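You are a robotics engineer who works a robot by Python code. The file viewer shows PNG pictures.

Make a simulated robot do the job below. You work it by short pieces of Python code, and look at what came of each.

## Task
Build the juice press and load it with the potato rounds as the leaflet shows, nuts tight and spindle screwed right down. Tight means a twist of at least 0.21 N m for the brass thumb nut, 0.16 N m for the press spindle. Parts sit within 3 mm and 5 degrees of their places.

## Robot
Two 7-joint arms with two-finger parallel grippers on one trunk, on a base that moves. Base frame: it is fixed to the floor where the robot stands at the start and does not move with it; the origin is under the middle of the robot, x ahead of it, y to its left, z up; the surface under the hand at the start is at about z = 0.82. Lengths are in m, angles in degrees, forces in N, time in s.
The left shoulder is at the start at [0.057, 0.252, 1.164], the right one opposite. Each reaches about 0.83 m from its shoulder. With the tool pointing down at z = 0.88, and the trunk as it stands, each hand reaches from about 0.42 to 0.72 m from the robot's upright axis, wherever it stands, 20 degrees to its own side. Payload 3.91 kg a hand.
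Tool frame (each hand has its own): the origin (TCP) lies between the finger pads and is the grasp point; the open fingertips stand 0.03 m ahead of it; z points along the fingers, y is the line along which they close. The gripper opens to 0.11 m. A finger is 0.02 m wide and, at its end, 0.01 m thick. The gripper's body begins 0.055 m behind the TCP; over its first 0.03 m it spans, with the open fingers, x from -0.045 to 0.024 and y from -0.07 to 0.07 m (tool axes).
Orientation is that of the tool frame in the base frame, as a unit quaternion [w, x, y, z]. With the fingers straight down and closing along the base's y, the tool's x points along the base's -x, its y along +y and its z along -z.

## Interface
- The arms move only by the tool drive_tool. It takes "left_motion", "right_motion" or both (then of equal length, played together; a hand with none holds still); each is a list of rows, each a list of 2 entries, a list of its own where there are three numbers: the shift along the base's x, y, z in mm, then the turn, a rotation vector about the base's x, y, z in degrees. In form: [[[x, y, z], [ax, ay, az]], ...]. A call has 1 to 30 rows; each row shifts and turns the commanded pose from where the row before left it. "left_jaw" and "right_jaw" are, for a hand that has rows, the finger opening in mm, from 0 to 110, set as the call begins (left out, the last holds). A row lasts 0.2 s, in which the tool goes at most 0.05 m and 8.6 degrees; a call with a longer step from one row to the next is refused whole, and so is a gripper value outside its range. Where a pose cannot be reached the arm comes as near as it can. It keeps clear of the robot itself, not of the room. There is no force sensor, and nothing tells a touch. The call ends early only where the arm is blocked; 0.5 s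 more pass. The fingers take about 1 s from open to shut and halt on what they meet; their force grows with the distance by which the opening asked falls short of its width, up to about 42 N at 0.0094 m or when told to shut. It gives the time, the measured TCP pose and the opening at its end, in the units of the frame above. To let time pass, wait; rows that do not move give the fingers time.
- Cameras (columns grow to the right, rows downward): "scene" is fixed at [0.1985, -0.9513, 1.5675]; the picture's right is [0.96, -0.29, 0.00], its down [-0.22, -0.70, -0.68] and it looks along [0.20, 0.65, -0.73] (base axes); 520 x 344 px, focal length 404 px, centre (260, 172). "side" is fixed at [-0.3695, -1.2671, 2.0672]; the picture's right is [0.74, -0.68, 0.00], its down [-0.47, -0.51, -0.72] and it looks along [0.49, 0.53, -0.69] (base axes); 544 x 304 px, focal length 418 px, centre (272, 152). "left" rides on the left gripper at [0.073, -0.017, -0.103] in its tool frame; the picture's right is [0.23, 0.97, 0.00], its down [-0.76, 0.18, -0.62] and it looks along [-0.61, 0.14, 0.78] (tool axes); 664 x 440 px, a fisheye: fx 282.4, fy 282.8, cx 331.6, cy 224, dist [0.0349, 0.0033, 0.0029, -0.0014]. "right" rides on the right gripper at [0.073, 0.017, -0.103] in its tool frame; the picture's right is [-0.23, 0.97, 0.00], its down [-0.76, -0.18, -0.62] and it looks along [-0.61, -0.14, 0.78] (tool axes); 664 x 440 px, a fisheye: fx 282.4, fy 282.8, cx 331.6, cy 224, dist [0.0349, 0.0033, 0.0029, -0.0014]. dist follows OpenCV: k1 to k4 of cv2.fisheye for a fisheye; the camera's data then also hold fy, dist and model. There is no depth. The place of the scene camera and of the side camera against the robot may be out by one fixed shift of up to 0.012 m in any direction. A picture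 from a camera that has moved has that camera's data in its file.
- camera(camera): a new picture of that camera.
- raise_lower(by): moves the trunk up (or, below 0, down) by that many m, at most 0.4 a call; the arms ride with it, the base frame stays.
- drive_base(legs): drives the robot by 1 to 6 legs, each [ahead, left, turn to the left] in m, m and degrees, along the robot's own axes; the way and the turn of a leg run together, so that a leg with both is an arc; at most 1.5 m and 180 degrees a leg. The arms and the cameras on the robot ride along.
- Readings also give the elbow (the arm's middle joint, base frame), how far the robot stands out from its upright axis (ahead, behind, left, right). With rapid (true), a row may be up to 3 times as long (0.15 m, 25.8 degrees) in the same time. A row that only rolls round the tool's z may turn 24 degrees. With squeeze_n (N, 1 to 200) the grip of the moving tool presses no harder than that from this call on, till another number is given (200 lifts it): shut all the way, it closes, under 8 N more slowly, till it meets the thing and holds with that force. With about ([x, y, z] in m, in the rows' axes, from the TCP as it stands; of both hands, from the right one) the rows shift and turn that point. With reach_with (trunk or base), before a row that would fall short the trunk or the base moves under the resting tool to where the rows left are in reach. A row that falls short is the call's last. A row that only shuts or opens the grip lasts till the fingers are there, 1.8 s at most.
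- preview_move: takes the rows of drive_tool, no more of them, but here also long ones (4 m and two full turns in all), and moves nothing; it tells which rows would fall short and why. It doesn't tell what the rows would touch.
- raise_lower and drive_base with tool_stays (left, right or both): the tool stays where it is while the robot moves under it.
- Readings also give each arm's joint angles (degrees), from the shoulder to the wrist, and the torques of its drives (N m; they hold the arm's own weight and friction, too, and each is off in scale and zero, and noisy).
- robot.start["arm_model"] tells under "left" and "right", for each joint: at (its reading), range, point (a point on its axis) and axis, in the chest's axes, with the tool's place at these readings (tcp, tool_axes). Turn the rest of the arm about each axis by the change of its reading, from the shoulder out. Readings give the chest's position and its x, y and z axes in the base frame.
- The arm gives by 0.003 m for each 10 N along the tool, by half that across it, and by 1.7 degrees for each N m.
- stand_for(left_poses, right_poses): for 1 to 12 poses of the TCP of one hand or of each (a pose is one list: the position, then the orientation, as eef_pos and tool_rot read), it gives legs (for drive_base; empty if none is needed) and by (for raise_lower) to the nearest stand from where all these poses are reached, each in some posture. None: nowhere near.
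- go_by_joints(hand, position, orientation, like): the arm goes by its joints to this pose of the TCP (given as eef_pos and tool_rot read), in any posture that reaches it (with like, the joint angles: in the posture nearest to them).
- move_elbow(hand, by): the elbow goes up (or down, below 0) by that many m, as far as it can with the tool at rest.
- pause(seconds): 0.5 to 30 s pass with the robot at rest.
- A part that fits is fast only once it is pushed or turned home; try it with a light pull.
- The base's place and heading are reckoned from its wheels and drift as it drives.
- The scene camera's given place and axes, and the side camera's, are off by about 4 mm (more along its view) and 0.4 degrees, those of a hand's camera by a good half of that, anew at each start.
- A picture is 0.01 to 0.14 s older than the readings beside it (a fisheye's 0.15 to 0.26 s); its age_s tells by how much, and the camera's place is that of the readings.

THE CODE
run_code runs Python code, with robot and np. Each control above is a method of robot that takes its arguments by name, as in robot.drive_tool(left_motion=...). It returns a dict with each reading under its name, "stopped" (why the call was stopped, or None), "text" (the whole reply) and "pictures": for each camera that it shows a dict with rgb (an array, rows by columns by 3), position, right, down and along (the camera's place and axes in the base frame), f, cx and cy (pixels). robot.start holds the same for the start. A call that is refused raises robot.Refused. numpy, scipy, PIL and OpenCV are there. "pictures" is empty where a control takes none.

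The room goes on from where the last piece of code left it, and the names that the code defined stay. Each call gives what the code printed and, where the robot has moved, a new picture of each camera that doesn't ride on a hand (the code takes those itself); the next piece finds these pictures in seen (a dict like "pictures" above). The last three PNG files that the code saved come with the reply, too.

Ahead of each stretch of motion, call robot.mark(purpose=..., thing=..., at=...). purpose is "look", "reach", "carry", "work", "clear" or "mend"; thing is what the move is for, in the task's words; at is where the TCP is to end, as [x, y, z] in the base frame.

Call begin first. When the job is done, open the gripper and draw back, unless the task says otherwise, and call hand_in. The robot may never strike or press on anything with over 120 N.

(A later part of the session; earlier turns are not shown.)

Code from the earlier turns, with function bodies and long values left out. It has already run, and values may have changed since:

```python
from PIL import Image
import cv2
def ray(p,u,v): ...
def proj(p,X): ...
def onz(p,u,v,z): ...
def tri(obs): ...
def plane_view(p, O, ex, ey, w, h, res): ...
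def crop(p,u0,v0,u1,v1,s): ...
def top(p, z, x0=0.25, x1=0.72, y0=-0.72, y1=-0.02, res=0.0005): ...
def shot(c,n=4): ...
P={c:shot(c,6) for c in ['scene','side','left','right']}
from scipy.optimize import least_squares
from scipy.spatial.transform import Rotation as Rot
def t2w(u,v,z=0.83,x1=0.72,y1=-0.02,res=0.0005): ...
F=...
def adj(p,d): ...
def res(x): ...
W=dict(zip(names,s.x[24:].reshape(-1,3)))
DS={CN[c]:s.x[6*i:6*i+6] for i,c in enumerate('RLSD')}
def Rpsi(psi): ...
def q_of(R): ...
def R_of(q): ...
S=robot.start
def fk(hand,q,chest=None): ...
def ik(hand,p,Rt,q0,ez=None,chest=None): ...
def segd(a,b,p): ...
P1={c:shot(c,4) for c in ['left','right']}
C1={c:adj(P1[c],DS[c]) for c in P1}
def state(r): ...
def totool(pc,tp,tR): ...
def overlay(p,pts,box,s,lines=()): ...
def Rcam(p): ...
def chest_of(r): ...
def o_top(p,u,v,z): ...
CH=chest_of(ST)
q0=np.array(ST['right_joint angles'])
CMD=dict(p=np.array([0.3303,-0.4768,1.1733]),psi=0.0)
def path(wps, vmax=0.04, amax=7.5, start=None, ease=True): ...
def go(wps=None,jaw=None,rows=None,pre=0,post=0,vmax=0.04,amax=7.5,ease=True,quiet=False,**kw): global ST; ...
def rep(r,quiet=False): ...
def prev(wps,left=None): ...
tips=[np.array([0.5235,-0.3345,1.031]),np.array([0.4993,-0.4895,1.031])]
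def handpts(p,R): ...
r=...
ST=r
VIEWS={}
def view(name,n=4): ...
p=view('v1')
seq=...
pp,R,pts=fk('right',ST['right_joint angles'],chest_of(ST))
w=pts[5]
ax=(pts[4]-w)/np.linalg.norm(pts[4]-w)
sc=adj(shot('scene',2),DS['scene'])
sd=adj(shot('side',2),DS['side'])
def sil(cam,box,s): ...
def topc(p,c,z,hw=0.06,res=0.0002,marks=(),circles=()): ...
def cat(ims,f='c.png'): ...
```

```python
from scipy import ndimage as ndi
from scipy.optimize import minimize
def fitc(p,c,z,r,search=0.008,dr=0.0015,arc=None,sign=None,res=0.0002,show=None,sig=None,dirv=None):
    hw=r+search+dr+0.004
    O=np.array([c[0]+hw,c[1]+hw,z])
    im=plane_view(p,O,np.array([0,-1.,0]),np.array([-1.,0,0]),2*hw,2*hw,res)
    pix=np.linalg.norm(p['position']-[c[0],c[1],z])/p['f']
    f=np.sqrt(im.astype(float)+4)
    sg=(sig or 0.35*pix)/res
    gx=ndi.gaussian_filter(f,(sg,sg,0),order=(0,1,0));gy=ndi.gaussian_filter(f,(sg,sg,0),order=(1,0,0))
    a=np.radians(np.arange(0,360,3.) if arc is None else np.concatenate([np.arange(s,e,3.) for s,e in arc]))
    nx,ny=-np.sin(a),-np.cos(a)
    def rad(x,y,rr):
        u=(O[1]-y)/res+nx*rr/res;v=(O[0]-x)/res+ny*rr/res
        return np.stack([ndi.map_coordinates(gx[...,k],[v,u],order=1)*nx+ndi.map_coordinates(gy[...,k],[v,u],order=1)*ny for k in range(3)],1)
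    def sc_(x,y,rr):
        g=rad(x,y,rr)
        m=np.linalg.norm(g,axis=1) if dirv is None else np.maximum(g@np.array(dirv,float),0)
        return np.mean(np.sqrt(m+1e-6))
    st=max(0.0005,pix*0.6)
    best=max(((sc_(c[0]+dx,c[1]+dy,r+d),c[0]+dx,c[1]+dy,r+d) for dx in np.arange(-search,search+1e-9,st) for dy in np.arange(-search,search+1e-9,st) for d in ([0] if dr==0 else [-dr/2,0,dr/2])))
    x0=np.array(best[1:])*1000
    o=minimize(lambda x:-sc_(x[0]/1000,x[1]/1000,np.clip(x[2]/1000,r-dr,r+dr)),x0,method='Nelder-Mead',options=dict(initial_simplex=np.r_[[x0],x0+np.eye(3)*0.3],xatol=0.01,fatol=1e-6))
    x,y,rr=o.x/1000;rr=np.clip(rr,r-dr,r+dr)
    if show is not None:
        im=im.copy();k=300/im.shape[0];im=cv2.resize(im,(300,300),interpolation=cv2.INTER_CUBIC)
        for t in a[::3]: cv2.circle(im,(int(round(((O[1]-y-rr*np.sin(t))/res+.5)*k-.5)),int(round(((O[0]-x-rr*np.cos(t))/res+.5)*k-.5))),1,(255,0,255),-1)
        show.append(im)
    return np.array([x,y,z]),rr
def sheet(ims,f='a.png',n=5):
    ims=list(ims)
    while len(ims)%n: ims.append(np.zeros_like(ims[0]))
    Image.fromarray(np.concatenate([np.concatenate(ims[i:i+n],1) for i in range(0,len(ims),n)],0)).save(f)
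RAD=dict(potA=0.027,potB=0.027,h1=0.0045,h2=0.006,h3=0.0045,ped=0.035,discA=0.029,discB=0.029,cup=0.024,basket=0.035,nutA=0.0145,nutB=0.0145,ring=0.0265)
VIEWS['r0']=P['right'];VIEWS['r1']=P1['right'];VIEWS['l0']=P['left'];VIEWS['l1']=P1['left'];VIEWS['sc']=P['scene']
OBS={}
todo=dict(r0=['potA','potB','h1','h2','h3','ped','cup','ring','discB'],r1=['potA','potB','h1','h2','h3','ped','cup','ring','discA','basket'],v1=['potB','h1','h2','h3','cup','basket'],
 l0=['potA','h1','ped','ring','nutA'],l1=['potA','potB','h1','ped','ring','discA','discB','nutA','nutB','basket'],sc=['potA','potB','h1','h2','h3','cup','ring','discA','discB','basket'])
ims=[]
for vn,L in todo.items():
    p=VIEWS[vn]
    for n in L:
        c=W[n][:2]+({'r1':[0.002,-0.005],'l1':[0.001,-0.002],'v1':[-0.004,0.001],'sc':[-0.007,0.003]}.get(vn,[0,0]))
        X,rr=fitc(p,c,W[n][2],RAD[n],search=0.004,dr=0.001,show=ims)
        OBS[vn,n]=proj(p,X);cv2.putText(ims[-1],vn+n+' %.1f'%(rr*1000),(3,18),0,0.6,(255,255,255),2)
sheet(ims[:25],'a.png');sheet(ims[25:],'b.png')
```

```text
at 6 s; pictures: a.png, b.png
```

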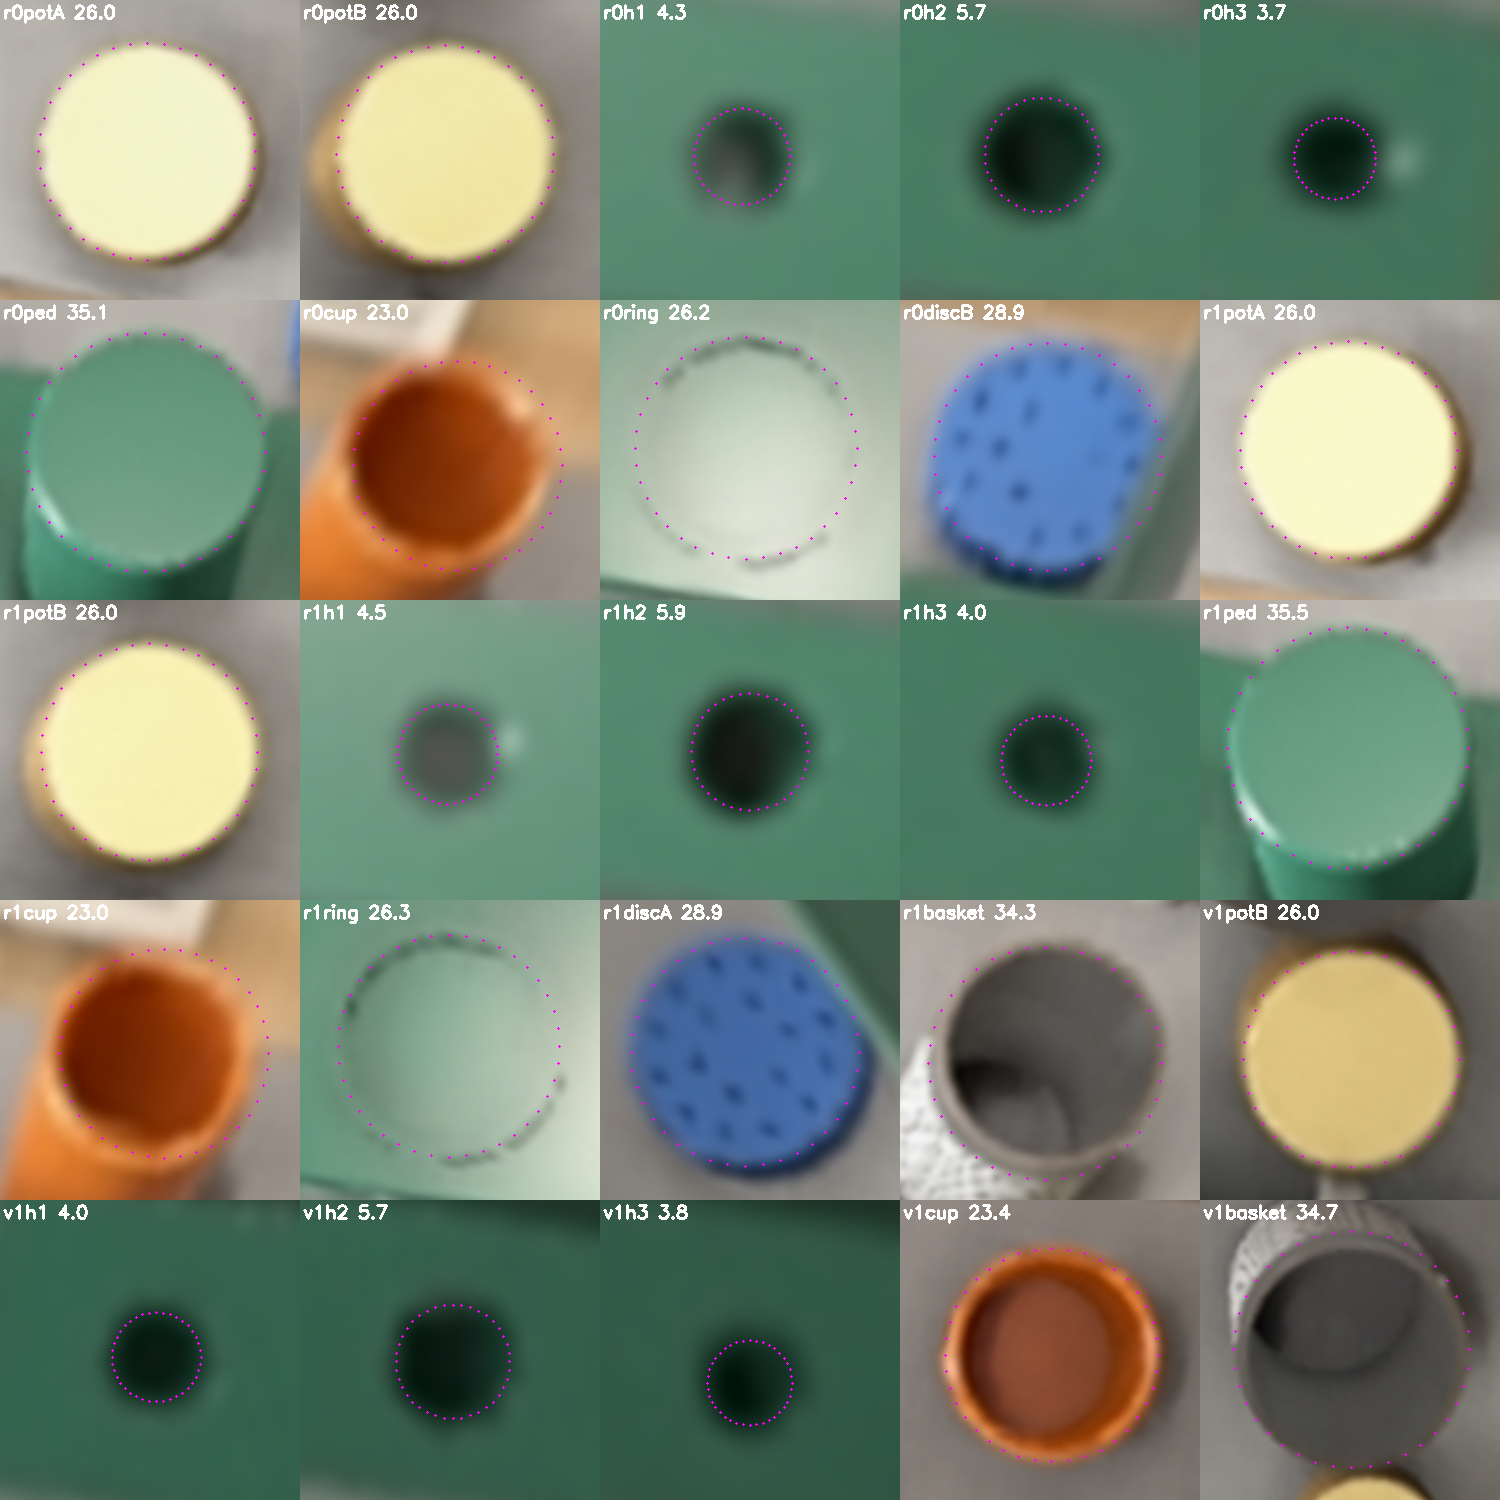

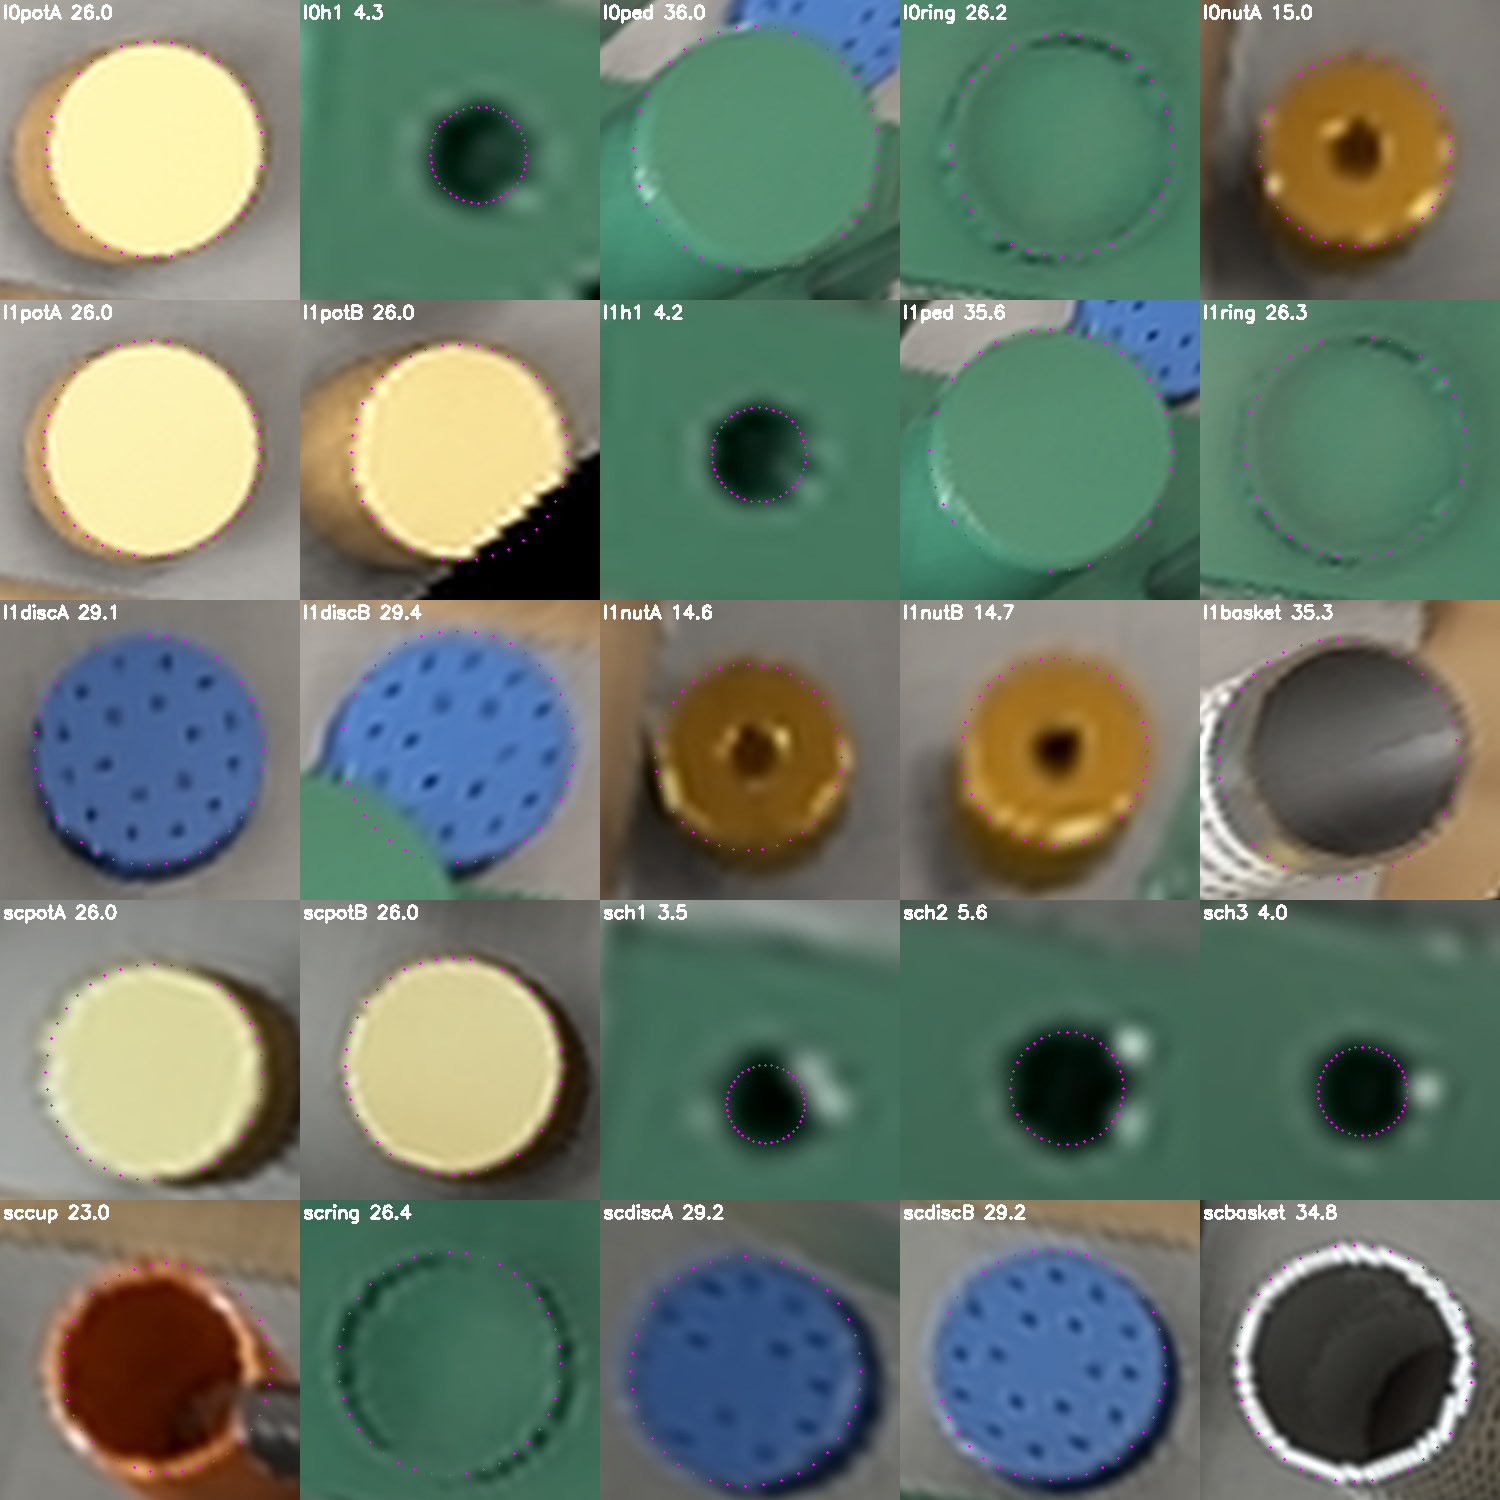

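```python
ims=[]
RAD['cup']=0.020;RAD['basket']=0.031;RAD['potA']=RAD['potB']=0.026
for vn,L in todo.items():
    p=VIEWS[vn]
    for n in L:
        if n not in('cup','basket'): continue
        c=W[n][:2]+({'r1':[0.002,-0.005],'l1':[0.001,-0.002],'v1':[-0.004,0.001],'sc':[-0.007,0.003]}.get(vn,[0,0]))
        X,rr=fitc(p,c,W[n][2],RAD[n],search=0.004,dr=0.001,show=ims,dirv=[0.6,0.6,0.5])
        OBS[vn,n]=proj(p,X);cv2.putText(ims[-1],vn+n+' %.1f'%(rr*1000),(3,18),0,0.6,(255,255,255),2)
sheet(ims,'a.png',4)
# hand-clicked ones
for n in ['matNL','matFL','bNL','bNR','bFL','bFR','nutA','nutB','boss','sh1','sh2','tip1','tip2','tray','spin']:
    for c,uv in F[n].items():
        if c=='D':continue
        vn=dict(R='r0',L='l0',S='sc')[c]
        if (vn,n) not in OBS: OBS[vn,n]=proj(VIEWS[vn],t2w(*uv))
for n,uv in dict(bNL=(553,641),bNR=(942,704),bFL=(611,268),bFR=(1003,329),matNL=(172,761),nutA=(233,453),sh2=(974,168),tip2=(991,55),spin=(1375,248)).items():
    if n!='spin':OBS['r1',n]=proj(C1['right'],t2w(*uv,0.847))
for n,uv in dict(bNL=(545,643),bNR=(933,704),bFR=(992,335),matNL=(148,763),matFL=(257,87),boss=(398,130),sh2=(1362,166),tray=(281,634)).items():
    OBS['l1',n]=proj(C1['left'],t2w(*uv,0.847))
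OBS['v1','bNR']=np.array([341,70])/2-0.25;OBS['v1','bFR']=np.array([625,19])/2-0.25
WT={'sh1':1.0,'sh2':1.0,'tip1':1.0,'tip2':1.0,'tray':1,'boss':1,'spin':1,'matNL':0.7,'matFL':0.7,'bNL':0.6,'bNR':0.6,'bFL':0.6,'bFR':0.6}
Rn=np.array([[-0.2272,0.9738,0],[-0.7629,-0.178,-0.6215],[-0.6052,-0.141,0.7835]]).T
Rn=Rot.from_matrix(Rn);tn=np.array([0.073,0.017,-0.103])
VIEWS['r0']['meas']=state(S);VIEWS['r1']['meas']=(np.array([0.3299,-0.4772,1.1726]),Rpsi(0))
def toolprior(p):
    Rt=Rcam(p)*Rn.inv();pt=p['position']-Rt.apply(tn)
    pm,Rm=p['meas']
    return (pt+pm)/2,Rot.from_rotvec((Rm*Rt.inv()).as_rotvec()*0.4)*Rt
def mkcam(p,pos,R):
    q=dict(p);M=R.as_matrix();q['position']=pos;q['right'],q['down'],q['along']=M.T;return q
HE=np.zeros(6)
def handcam(p,tp,tR,he=None):
    he=HE if he is None else he
    return mkcam(p,tp+tR.apply(tn+he[:3]/1000),tR*Rot.from_rotvec(np.radians(he[3:]))*Rn)
FING=[((1,-1),0.1103,(229.6,190.7)),((-1,-1),0.1103,(243.0,217.4)),((1,1),0.1103,(431.3,149.2)),((-1,1),0.1103,(431.8,179.6))]
TOOLOBS=[]  # extra: (func of params)->residual
def BA(verbose=True):
    global HE,W,CAM,TOOL,FP
    vs=sorted({v for v,n in OBS});ns=sorted({n for v,n in OBS})
    pri={v:toolprior(VIEWS[v]) for v in vs if 'meas' in VIEWS[v]}
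    X0=np.array([W[n] for n in ns])
    byv={v:([ns.index(n) for (w,n) in OBS if w==v],np.array([OBS[w,n] for (w,n) in OBS if w==v]),np.array([WT.get(n,0.3) for (w,n) in OBS if w==v])) for v in vs}
    def cams(x):
        he=x[:6];hl=x[6:12];b=x[12:15];out={};tl={}
        Rb=Rot.from_euler('z',b[2],degrees=True);tb=np.array([b[0],b[1],0])/1000
        for i,v in enumerate(vs):
            d=x[18+6*i:24+6*i];p=VIEWS[v];dR=Rot.from_rotvec(np.radians(d[3:]))
            if v in pri:
                tp,tR=pri[v];tp=tp+d[:3]/1000;tR=dR*tR
                if v=='r0':tp=Rb.apply(tp)+tb;tR=Rb*tR
                out[v]=handcam(p,tp,tR,he);tl[v]=(tp,tR)
            else:
                pos=p['position']+d[:3]/1000;R=dR*Rcam(p)
                if v[0]=='l':pos=pos+hl[:3]/1000;R=Rot.from_rotvec(np.radians(hl[3:]))*R
                if v in('l0','sc'):pos=Rb.apply(pos)+tb;R=Rb*R
                out[v]=mkcam(p,pos,R)
        return out,tl
    def f(x):
        cs,_=cams(x);X=X0+x[18+6*len(vs):].reshape(-1,3)/1000
        r=[((proj(cs[v],X[byv[v][0]])-byv[v][1])/byv[v][2][:,None]).ravel() for v in vs]
        ct=handcam(VIEWS['r0'],np.zeros(3),Rot.identity(),x[:6])
        fw,fz,fo=x[15:18]+[10,30,0]
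        r+= [((proj(ct,np.array([s[0]*fw/1000,s[1]*(o/2+fo/1000),fz/1000]))-uv)/0.5) for s,o,uv in FING]
        r+= [g(ct) for g in TOOLOBS]
        pr=[x[:3]/2,x[3:6]/0.22,x[6:9]/2,x[9:12]/0.22,x[12:14]/4,x[14:15]/0.3,x[15:18]/[0.7,3,0.5]]
        for i,v in enumerate(vs):
            d=x[18+6*i:24+6*i];pr+=[d[:3]/8,d[3:]/0.4] if v[:2]=='sc' else [d[:3]/0.6,d[3:]/0.12]
        pr.append(x[18+6*len(vs):]/30)
        r=np.concatenate(r);r=np.sign(r)*np.sqrt(2*4*(np.sqrt(1+r**2/4)-1)+1e-18)
        return np.concatenate([r]+pr)
    s=least_squares(f,np.zeros(18+6*len(vs)+X0.size),method='lm')
    x=s.x;HE=x[:6].copy();CAM,TOOL=cams(x);FP=x[15:18]+[10,30,0]
    for n,X in zip(ns,X0+x[18+6*len(vs):].reshape(-1,3)/1000):W[n]=X
    sd=np.sqrt(np.diag(np.linalg.inv(s.jac.T@s.jac)))
    print('HE',np.round(HE,2),'+-',np.round(sd[:6],2),'finger',np.round(FP,1),np.round(sd[15:18],1),'base',np.round(x[12:15],2),'cost',round(s.cost,1),len(OBS))
    if verbose:
        for i,v in enumerate(vs):
            e=proj(CAM[v],np.array([W[ns[k]] for k in byv[v][0]]))-byv[v][1]
            print(v,np.round(x[18+6*i:24+6*i],2),'rms',np.round(np.sqrt((e**2).mean()),2),[(ns[k],np.round(a,1).tolist()) for k,a in zip(byv[v][0],e) if np.abs(a).max()>0.8])
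BA()
for n in W:print(n,W[n])
```

```text
HE [ 0.97  0.69  1.04 -0.16 -0.15 -0.12] +- [0.67 0.43 1.33 0.13 0.13 0.11] finger [ 9.4 27.5 -0.1] [0.2 1.5 0.4] base [ 1.27 -3.45 -0.01] cost 35.3 101
l0 [-0.03  0.12 -0.1   0.07  0.02  0.03] rms 0.2 []
l1 [ 0.03 -0.24  0.08 -0.04 -0.01 -0.04] rms 0.33 [('sh2', [-0.3, -1.4])]
r0 [ 0.03 -0.24  0.65 -0.11 -0.05 -0.01] rms 0.29 [('sh2', [0.8, 0.2])]
r1 [-0.16  0.87 -0.32  0.11  0.04  0.03] rms 0.27 [('bNR', [0.4, 0.8])]
sc [ 6.8   8.38 -5.71 -0.1  -0.25 -0.24] rms 0.27 [('bNL', [-0.8, 0.9])]
v1 [ 0.12 -0.53 -0.32 -0.06 -0.03  0.08] rms 0.51 [('bNR', [-0.0, 1.9])]
matNL [ 0.3397 -0.0936  0.8343]
matFL [ 0.6881 -0.1502  0.8359]
potA [ 0.3368 -0.3228  0.8499]
potB [ 0.3569 -0.6064  0.8499]
h1 [ 0.3167 -0.4818  0.8585]
h2 [ 0.3046 -0.5583  0.8589]
h3 [ 0.2921 -0.6342  0.8591]
ring [ 0.4177 -0.3958  0.8524]
bNL [ 0.3983 -0.2942  0.8492]
bNR [ 0.3673 -0.4869  0.8502]
bFL [ 0.5807 -0.3233  0.8513]
bFR [ 0.5512 -0.5168  0.85  ]
nutA [ 0.4881 -0.1374  0.8526]
nutB [ 0.5903 -0.2807  0.8527]
ped [ 0.5081 -0.4096  0.9041]
discB [ 0.5946 -0.4958  0.8439]
discA [ 0.5472 -0.1908  0.8448]
cup [ 0.5726 -0.5918  0.8805]
basket [ 0.4427 -0.5932  0.9023]
boss [ 0.6342 -0.218   0.8694]
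sh1 [ 0.5202 -0.334   1.0049]
sh2 [ 0.4972 -0.487   1.0026]
tip1 [ 0.5235 -0.3254  1.03  ]
tip2 [ 0.4962 -0.4878  1.0373]
tray [ 0.4    -0.1629  0.8623]
spin [ 0.5421 -0.655   0.9132]
at 6 s; pictures: a.png
```

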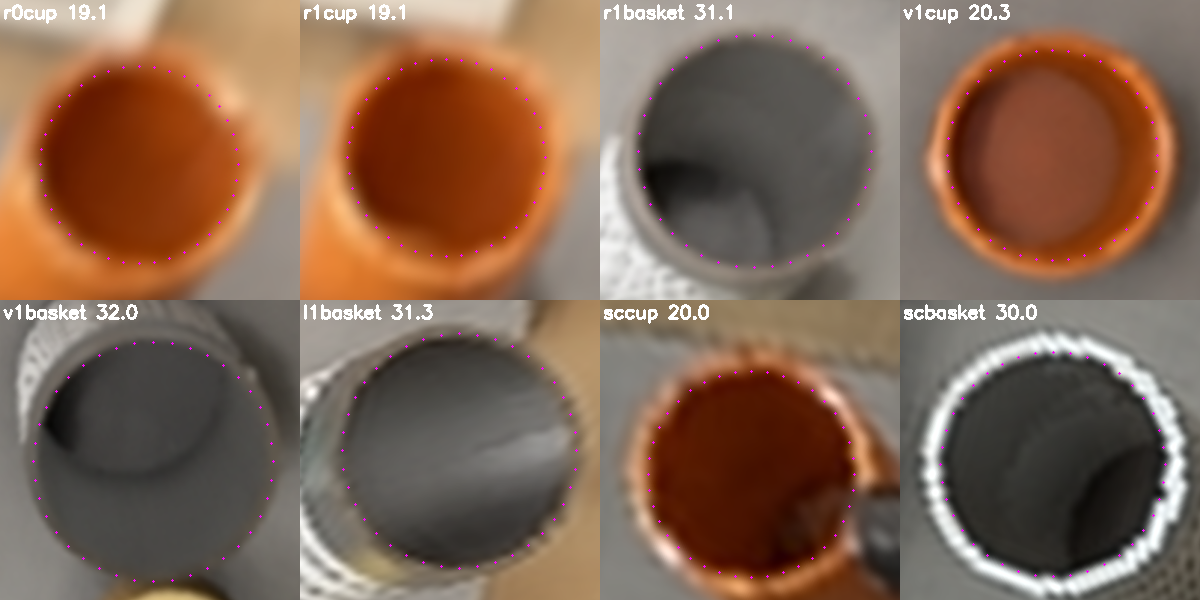

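```python
rows=path([(0.568,-0.598,1.03,-97),(0.5726,-0.5918,0.945,-99)],vmax=0.035)
n=len(rows);print(n)
w=np.array([np.linalg.norm(x[0]) for x in rows]);w/=w.sum()
if w.max()*290>48:
    rows=path([(0.568,-0.598,1.03,-97),(0.5726,-0.5918,0.945,-99)],vmax=0.027);w=np.array([np.linalg.norm(x[0]) for x in rows]);w/=w.sum()
left=[[[0,290*k,15*k],[0,0,0]] for k in w];print(w*290)
r=go(rows=rows,jaw=75,left_motion=left)
print(r['left_eef_pos'],r['left_elbow'])
p=view('v2');Image.fromarray(p['rgb']).resize((1328,880),Image.BICUBIC).save('a.png')
def cam_of(vn):
    return CAM[vn] if vn in CAM else handcam(VIEWS[vn],*toolprior(VIEWS[vn]))
DIRV=dict(cup=[0.6,0.6,0.5],basket=[0.6,0.6,0.5])
def addobs(vn,L,f='b.png',search=0.003,dr=0.001,**kw):
    ims=[];p=cam_of(vn)
    for n in L:
        X,rr=fitc(p,W[n],W[n][2],RAD[n],search=search,dr=dr,show=ims,dirv=DIRV.get(n),**kw)
        OBS[vn,n]=proj(p,X);cv2.putText(ims[-1],vn+n+' %.1f'%(rr*1000),(3,18),0,0.6,(255,255,255),2)
        print(n,X,np.round((X-W[n])*1000,1)[:2],round(rr*1000,2))
    if f: sheet(ims,f,min(5,len(ims)))
    return ims
addobs('v2',['cup','basket','potB','h2','h3'])
```

```text
7
[23.9888 43.6105 43.6035 43.5932 43.6163 43.6134 34.8895 13.0848]
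t 7.7 cmd [ 0.5726 -0.5918  0.945 ] -99.0 err mm [0.  2.  0.4] deg [-0.2 -0.1 -0.1] open 0.0752 
  q [111.7, 58.8, -91.3, 68.1, -90.1, 86.4, -71.7] tq [16.53, 0.57, 7.22, 0.19, -0.27, -0.23, -0.09] elb [0.2653, -0.6094, 1.1553] chest [0.0493, -0.0896, 1.1719]
[0.3697, 0.1412, 1.1425] [0.2714, 0.417, 1.2393]
cup [ 0.5741 -0.5885  0.8805] [1.5 3.3] 19.92
basket [ 0.4476 -0.5871  0.9023] [4.9 6.1] 31.08
potB [ 0.3608 -0.6028  0.8499] [3.9 3.6] 25.0
h2 [ 0.3103 -0.5553  0.8589] [5.8 3. ] 5.7
h3 [ 0.2981 -0.6298  0.8591] [6.  4.5] 3.5
at 8 s; pictures: scene, side, a.png, b.png
```

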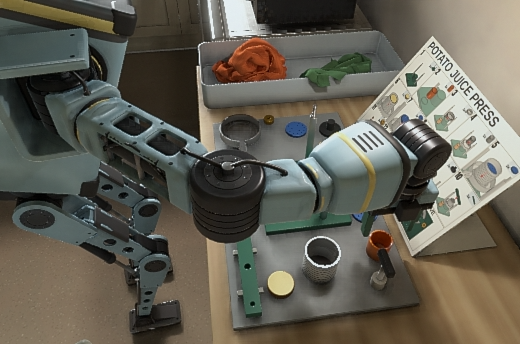

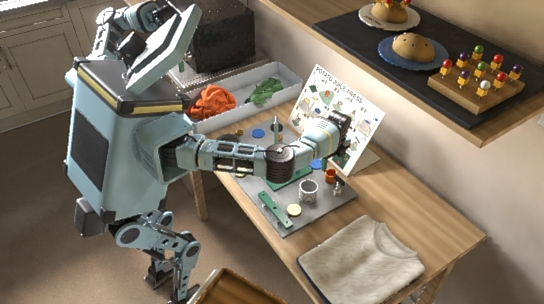

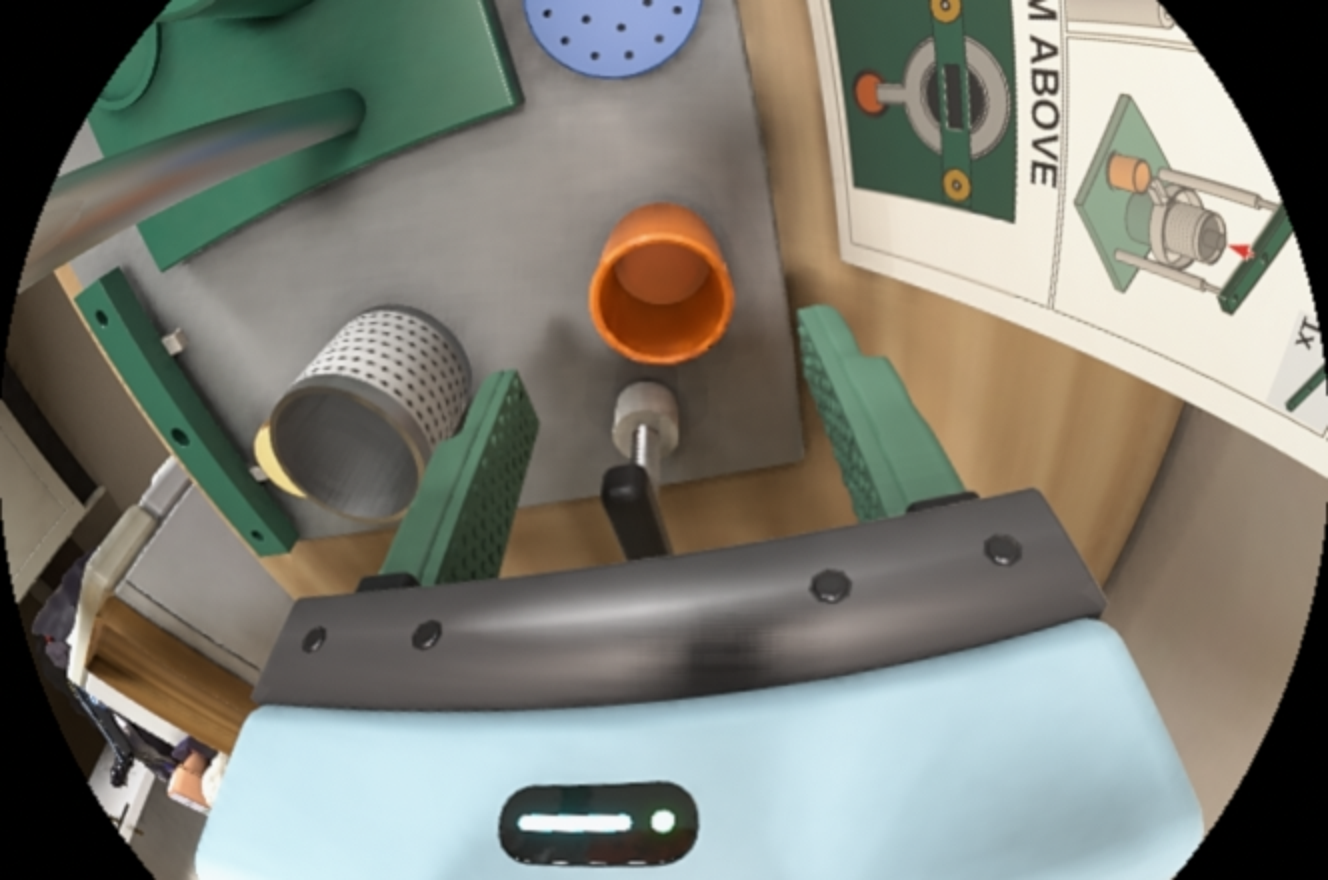

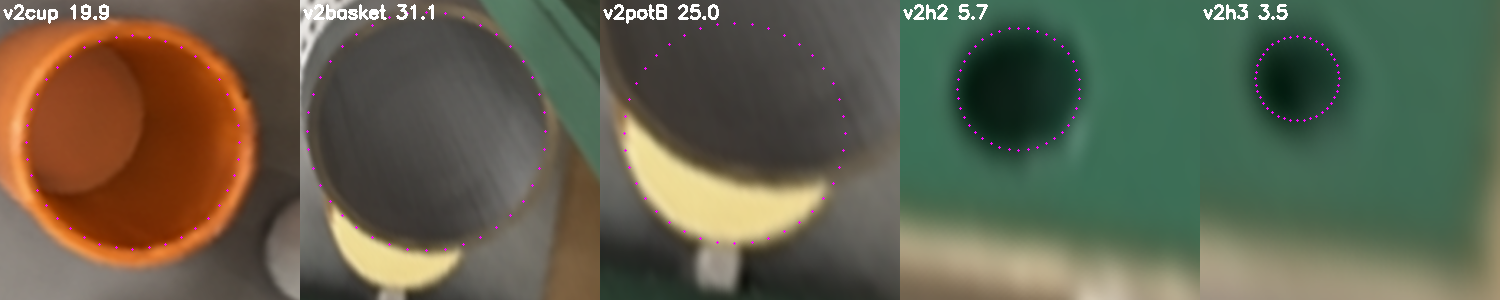

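```python
del OBS['v2','potB']
p=VIEWS['v2']
ct=handcam(p,np.zeros(3),Rot.identity())
fp=[[x*FP[0]/1000,y*0.0376,FP[1]/1000] for x in(-1,1) for y in(-1,1)]
a=overlay(ct,fp,(235,175,285,235),12);b=overlay(ct,fp,(385,140,435,200),12)
cat([np.array(a),np.array(b)],'a.png')
crop(p,400,0,664,190,5).save('b.png')
OBS['v2','bFR']=np.array([517,101])/2-0.25;OBS['v2','h1']=np.array([102,317])/2-0.25
del OBS['v1','bNR']
BA()
for n in ['cup','basket','ring','ped','h2','matNL']:print(n,W[n])
```

```text
HE [ 0.56  0.47  0.75 -0.22 -0.01 -0.19] +- [0.63 0.37 1.32 0.11 0.12 0.1 ] finger [ 9.4 27.3 -0.1] [0.2 1.5 0.4] base [ 0.68 -2.47  0.  ] cost 53.2 106
l0 [ 0.01  0.08 -0.06  0.06  0.01  0.03] rms 0.23 []
l1 [-0.06 -0.1   0.07  0.    0.01 -0.02] rms 0.33 [('sh2', [-0.4, -1.3])]
r0 [-0.03 -0.16  0.5  -0.08 -0.06 -0.02] rms 0.29 [('sh2', [0.8, 0.2])]
r1 [-0.36  1.29 -0.7   0.19  0.07  0.04] rms 0.32 [('basket', [0.8, -0.5])]
sc [ 6.8   5.39 -5.46 -0.03 -0.23 -0.17] rms 0.29 [('bNL', [-0.9, 0.9])]
v1 [ 0.4   0.08 -0.63 -0.01 -0.11  0.07] rms 0.21 []
v2 [ 0.01 -1.23  0.89  0.01  0.15  0.04] rms 0.44 [('basket', [0.5, 1.3])]
cup [ 0.5734 -0.5911  0.8778]
basket [ 0.4427 -0.5917  0.8994]
ring [ 0.4174 -0.3941  0.8499]
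ped [ 0.5083 -0.4079  0.9017]
h2 [ 0.304  -0.5576  0.8564]
matNL [ 0.3385 -0.0906  0.8325]
at 8 s; pictures: a.png, b.png
```

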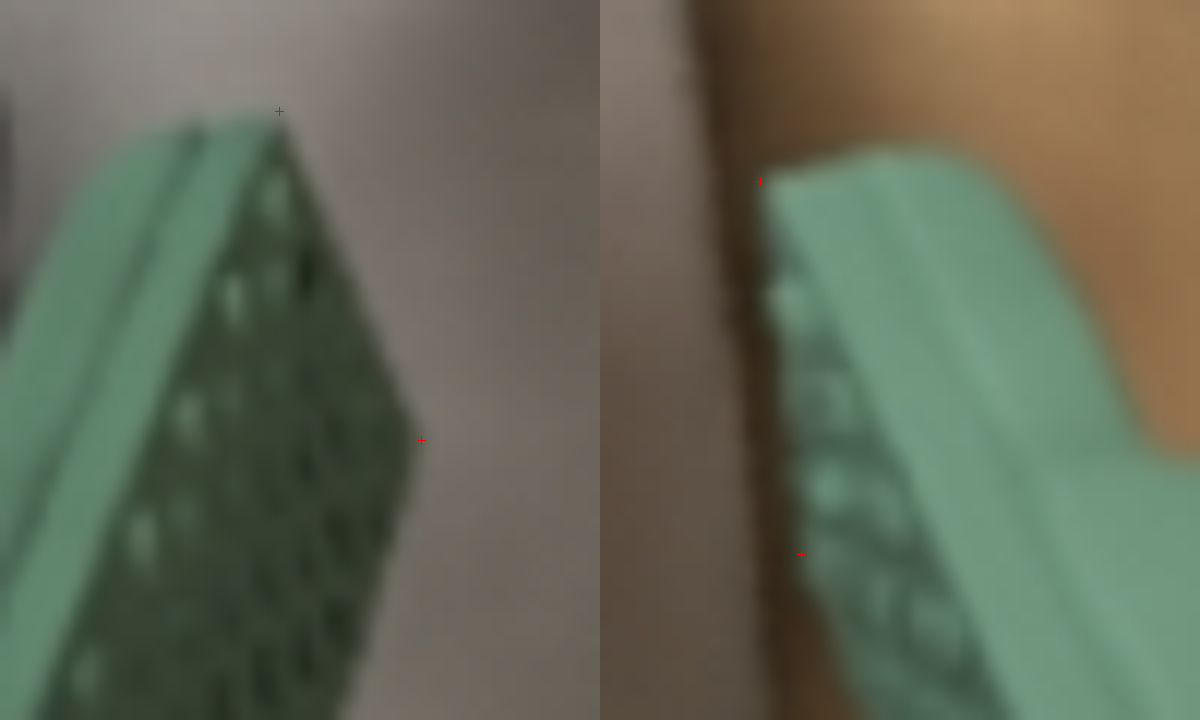

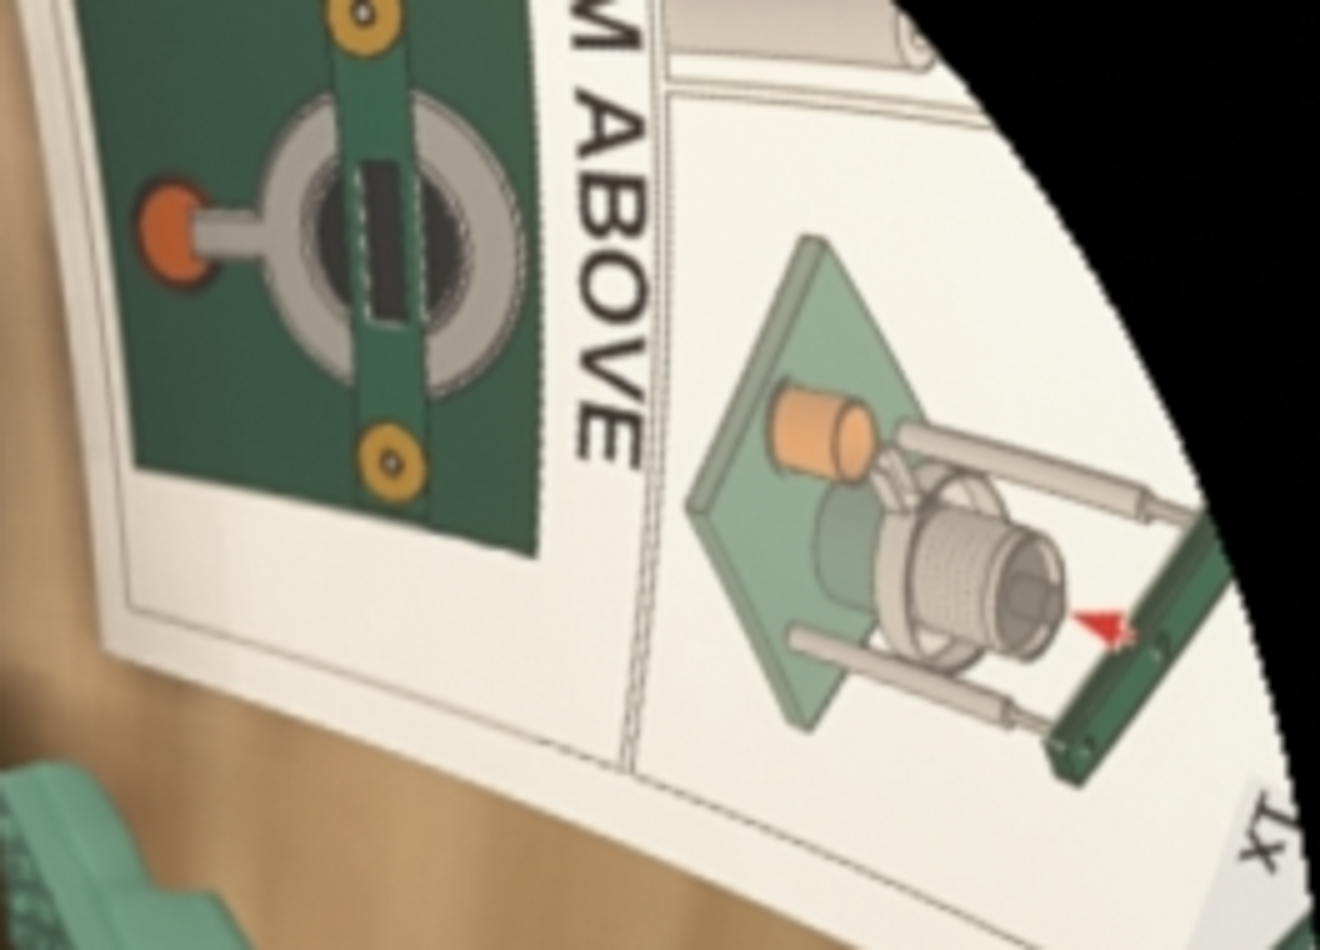

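```python
for s,uv in [((1,-1),(279,115)),((-1,-1),(420,440))]: FING.append((s,0.0752,(235+(uv[0]+.5)/12-.5,175+(uv[1]+.5)/12-.5)))
for s,uv in [((1,1),(762,180)),((-1,1),(803,570))]: FING.append((s,0.0752,(385+(uv[0]-600+.5)/12-.5,140+(uv[1]+.5)/12-.5)))
d=W['cup']-TOOL['v2'][0];print(TOOL['v2'][0],d)
x,y=(CMD['p']+d)[:2]
go([(x,y,0.882,-99)],vmax=0.03)
r=go(rows=[[[0,0,0],[0,0,0]]],jaw=0,squeeze_n=15)
p=view('v3');Image.fromarray(p['rgb']).resize((1328,880),Image.BICUBIC).save('a.png')
def incam(vn): return handcam(VIEWS[vn],np.zeros(3),Rot.identity())
def held(vn,ztool,r,c=(0,0),**kw):
    # circle on a plane of the tool frame; uses a virtual frame x=-xt,y=yt,z=-zt
    p=handcam(VIEWS[vn],np.zeros(3),Rpsi(0));ims=[]
    X,rr=fitc(p,(-c[0],c[1]),-ztool,r,show=ims,**kw)
    return np.array([-X[0],X[1]]),rr,ims[0]
c,rr,im=held('v3',0.882-0.878,0.020,search=0.003,dr=0.001,dirv=DIRV['cup']);print(c,rr);Image.fromarray(im).save('b.png')
```

```text
[ 0.5726 -0.5922  0.9456] [ 0.0008  0.0012 -0.0678]
t 8.9 cmd [ 0.5734 -0.5906  0.882 ] -99.0 err mm [-0.3 -2.2  0. ] deg [-0.2  0.  -0.1] open 0.0752 
  q [105.0, 57.1, -91.8, 65.4, -90.7, 79.4, -72.6] tq [16.73, 2.05, 6.55, 0.24, -0.32, -0.33, -0.06] elb [0.2699, -0.6043, 1.1286] chest [0.0493, -0.0894, 1.1719]
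t 11.6 cmd [ 0.5734 -0.5906  0.882 ] -99.0 err mm [-0.4 -2.3  0. ] deg [-0.2  0.  -0.1] open 0.0454 
  q [105.0, 57.1, -91.8, 65.5, -90.7, 79.4, -72.6] tq [16.78, 1.59, 6.86, -0.23, -0.28, -0.23, -0.08] elb [0.2706, -0.602, 1.1291] chest [0.0492, -0.0894, 1.1718]
[ 0.0012 -0.    ] 0.02003895739492133
at 12 s; pictures: scene, side, a.png, b.png
```

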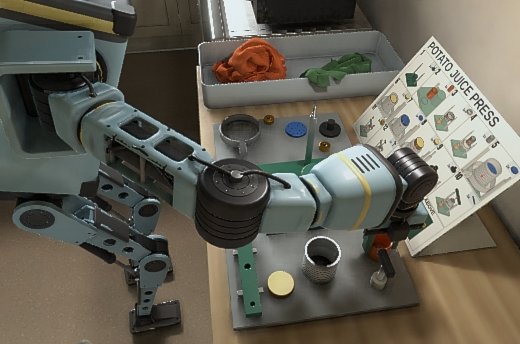

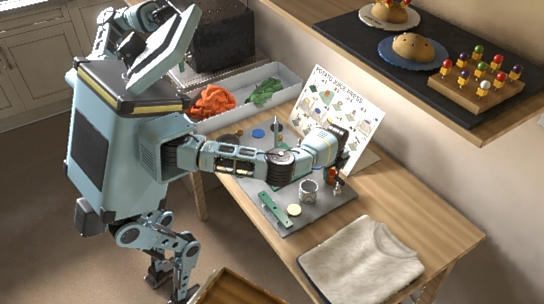

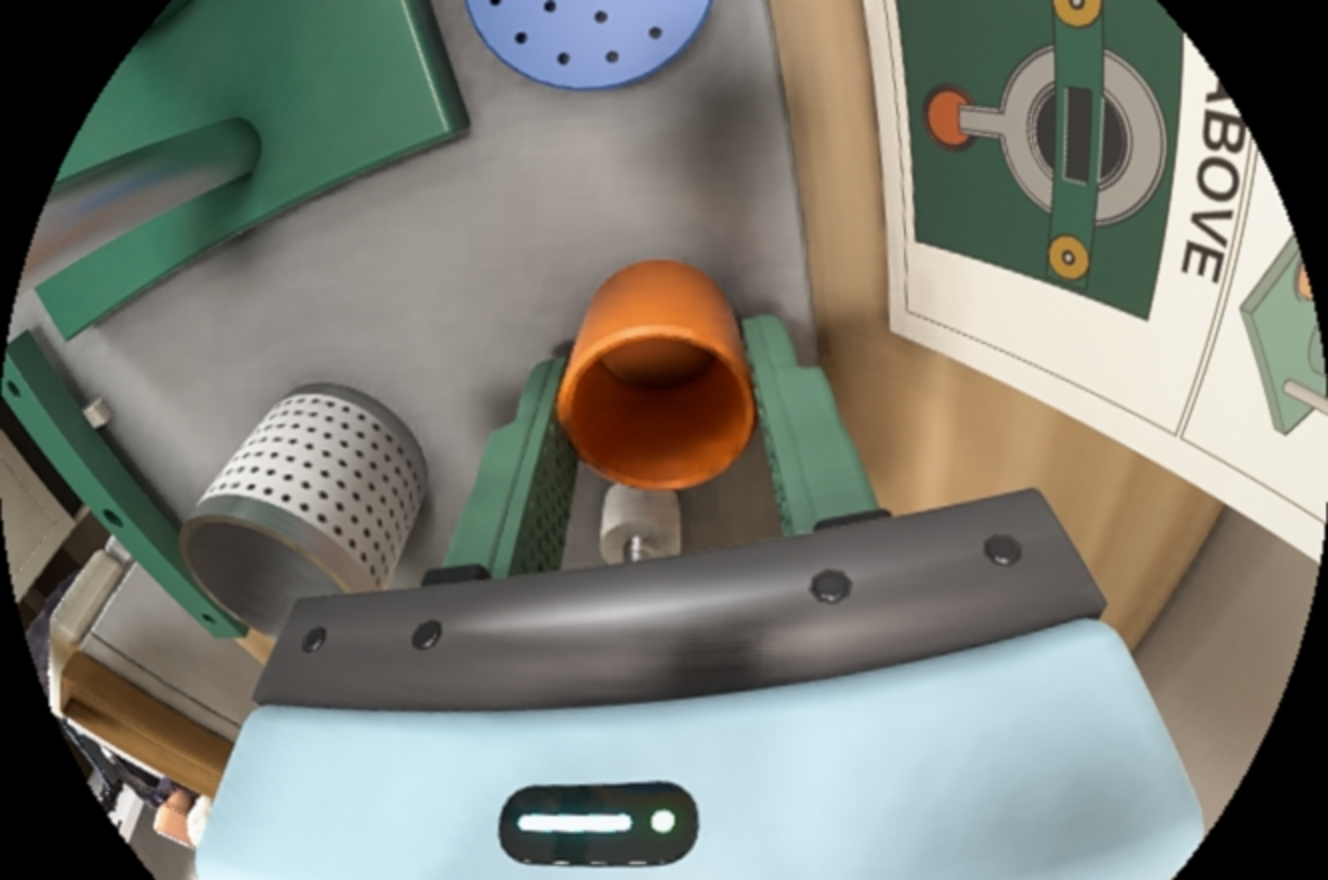

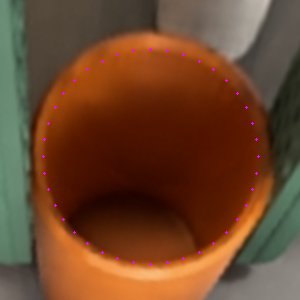

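```python
robot.mark(purpose="carry",thing="cup",at=[0.4174,-0.3941,0.9])
go([(0.5734,-0.5906,0.93,-99),(0.53,-0.59,0.99,-90),(0.44,-0.555,0.995,-60),(0.41,-0.47,0.99,-30),(0.4186,-0.3943,0.95,-9.1)])
p=view('v4');Image.fromarray(p['rgb']).resize((1328,880),Image.BICUBIC).save('a.png')
def toolprior(p):
    Rt=Rcam(p)*Rn.inv();pt=p['position']-Rt.apply(tn)
    pm,Rm=p['meas']
    pa,Ra=(pt+pm)/2,Rot.from_rotvec((Rm*Rt.inv()).as_rotvec()*0.4)*Rt
    return pa,Ra
for vn in ['v1','v2','v3','v4']:
    q=VIEWS[vn];Rt=Rcam(q)*Rn.inv();pt=q['position']-Rt.apply(tn)
    print(vn,'cam',np.round((pt-q['cmd'][0])*1000,1),np.round(np.degrees((Rt*Rpsi(q['cmd'][1]).inv()).as_rotvec()),2),'eef',np.round((q['meas'][0]-q['cmd'][0])*1000,1),np.round(np.degrees((q['meas'][1]*Rpsi(q['cmd'][1]).inv()).as_rotvec()),2))
```

```text
t 15.3 cmd [ 0.4186 -0.3943  0.95  ] -9.1 err mm [ 0.1 -0.1  0.2] deg [ 0.1 -0.   0. ] open 0.0454 
  q [111.5, 66.6, -91.7, 123.6, -93.0, 87.2, -113.9] tq [11.91, -0.32, 7.08, 0.43, -0.36, -0.17, -0.12] elb [0.226, -0.6364, 1.1581] chest [0.0487, -0.0892, 1.173]
v1 cam [ 0.1 -0.6 -1.3] [-0.06  0.27  0.09] eef [ 0.4 -0.3 -0.8] [-0.    0.32  0.16]
v2 cam [-0.  -0.4 -1. ] [-0.31  0.05  0.09] eef [0.  2.  0.4] [-0.25 -0.06 -0.08]
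v3 cam [ 0.1 -0.5 -0.1] [-0.29  0.12  0.06] eef [-0.4 -2.3  0. ] [-0.16  0.01 -0.08]
v4 cam [-0.4 -0.7 -0.6] [-0.01 -0.04  0.1 ] eef [ 0.1 -0.1  0.2] [ 0.11 -0.01  0.04]
at 15 s; pictures: scene, side, a.png
```

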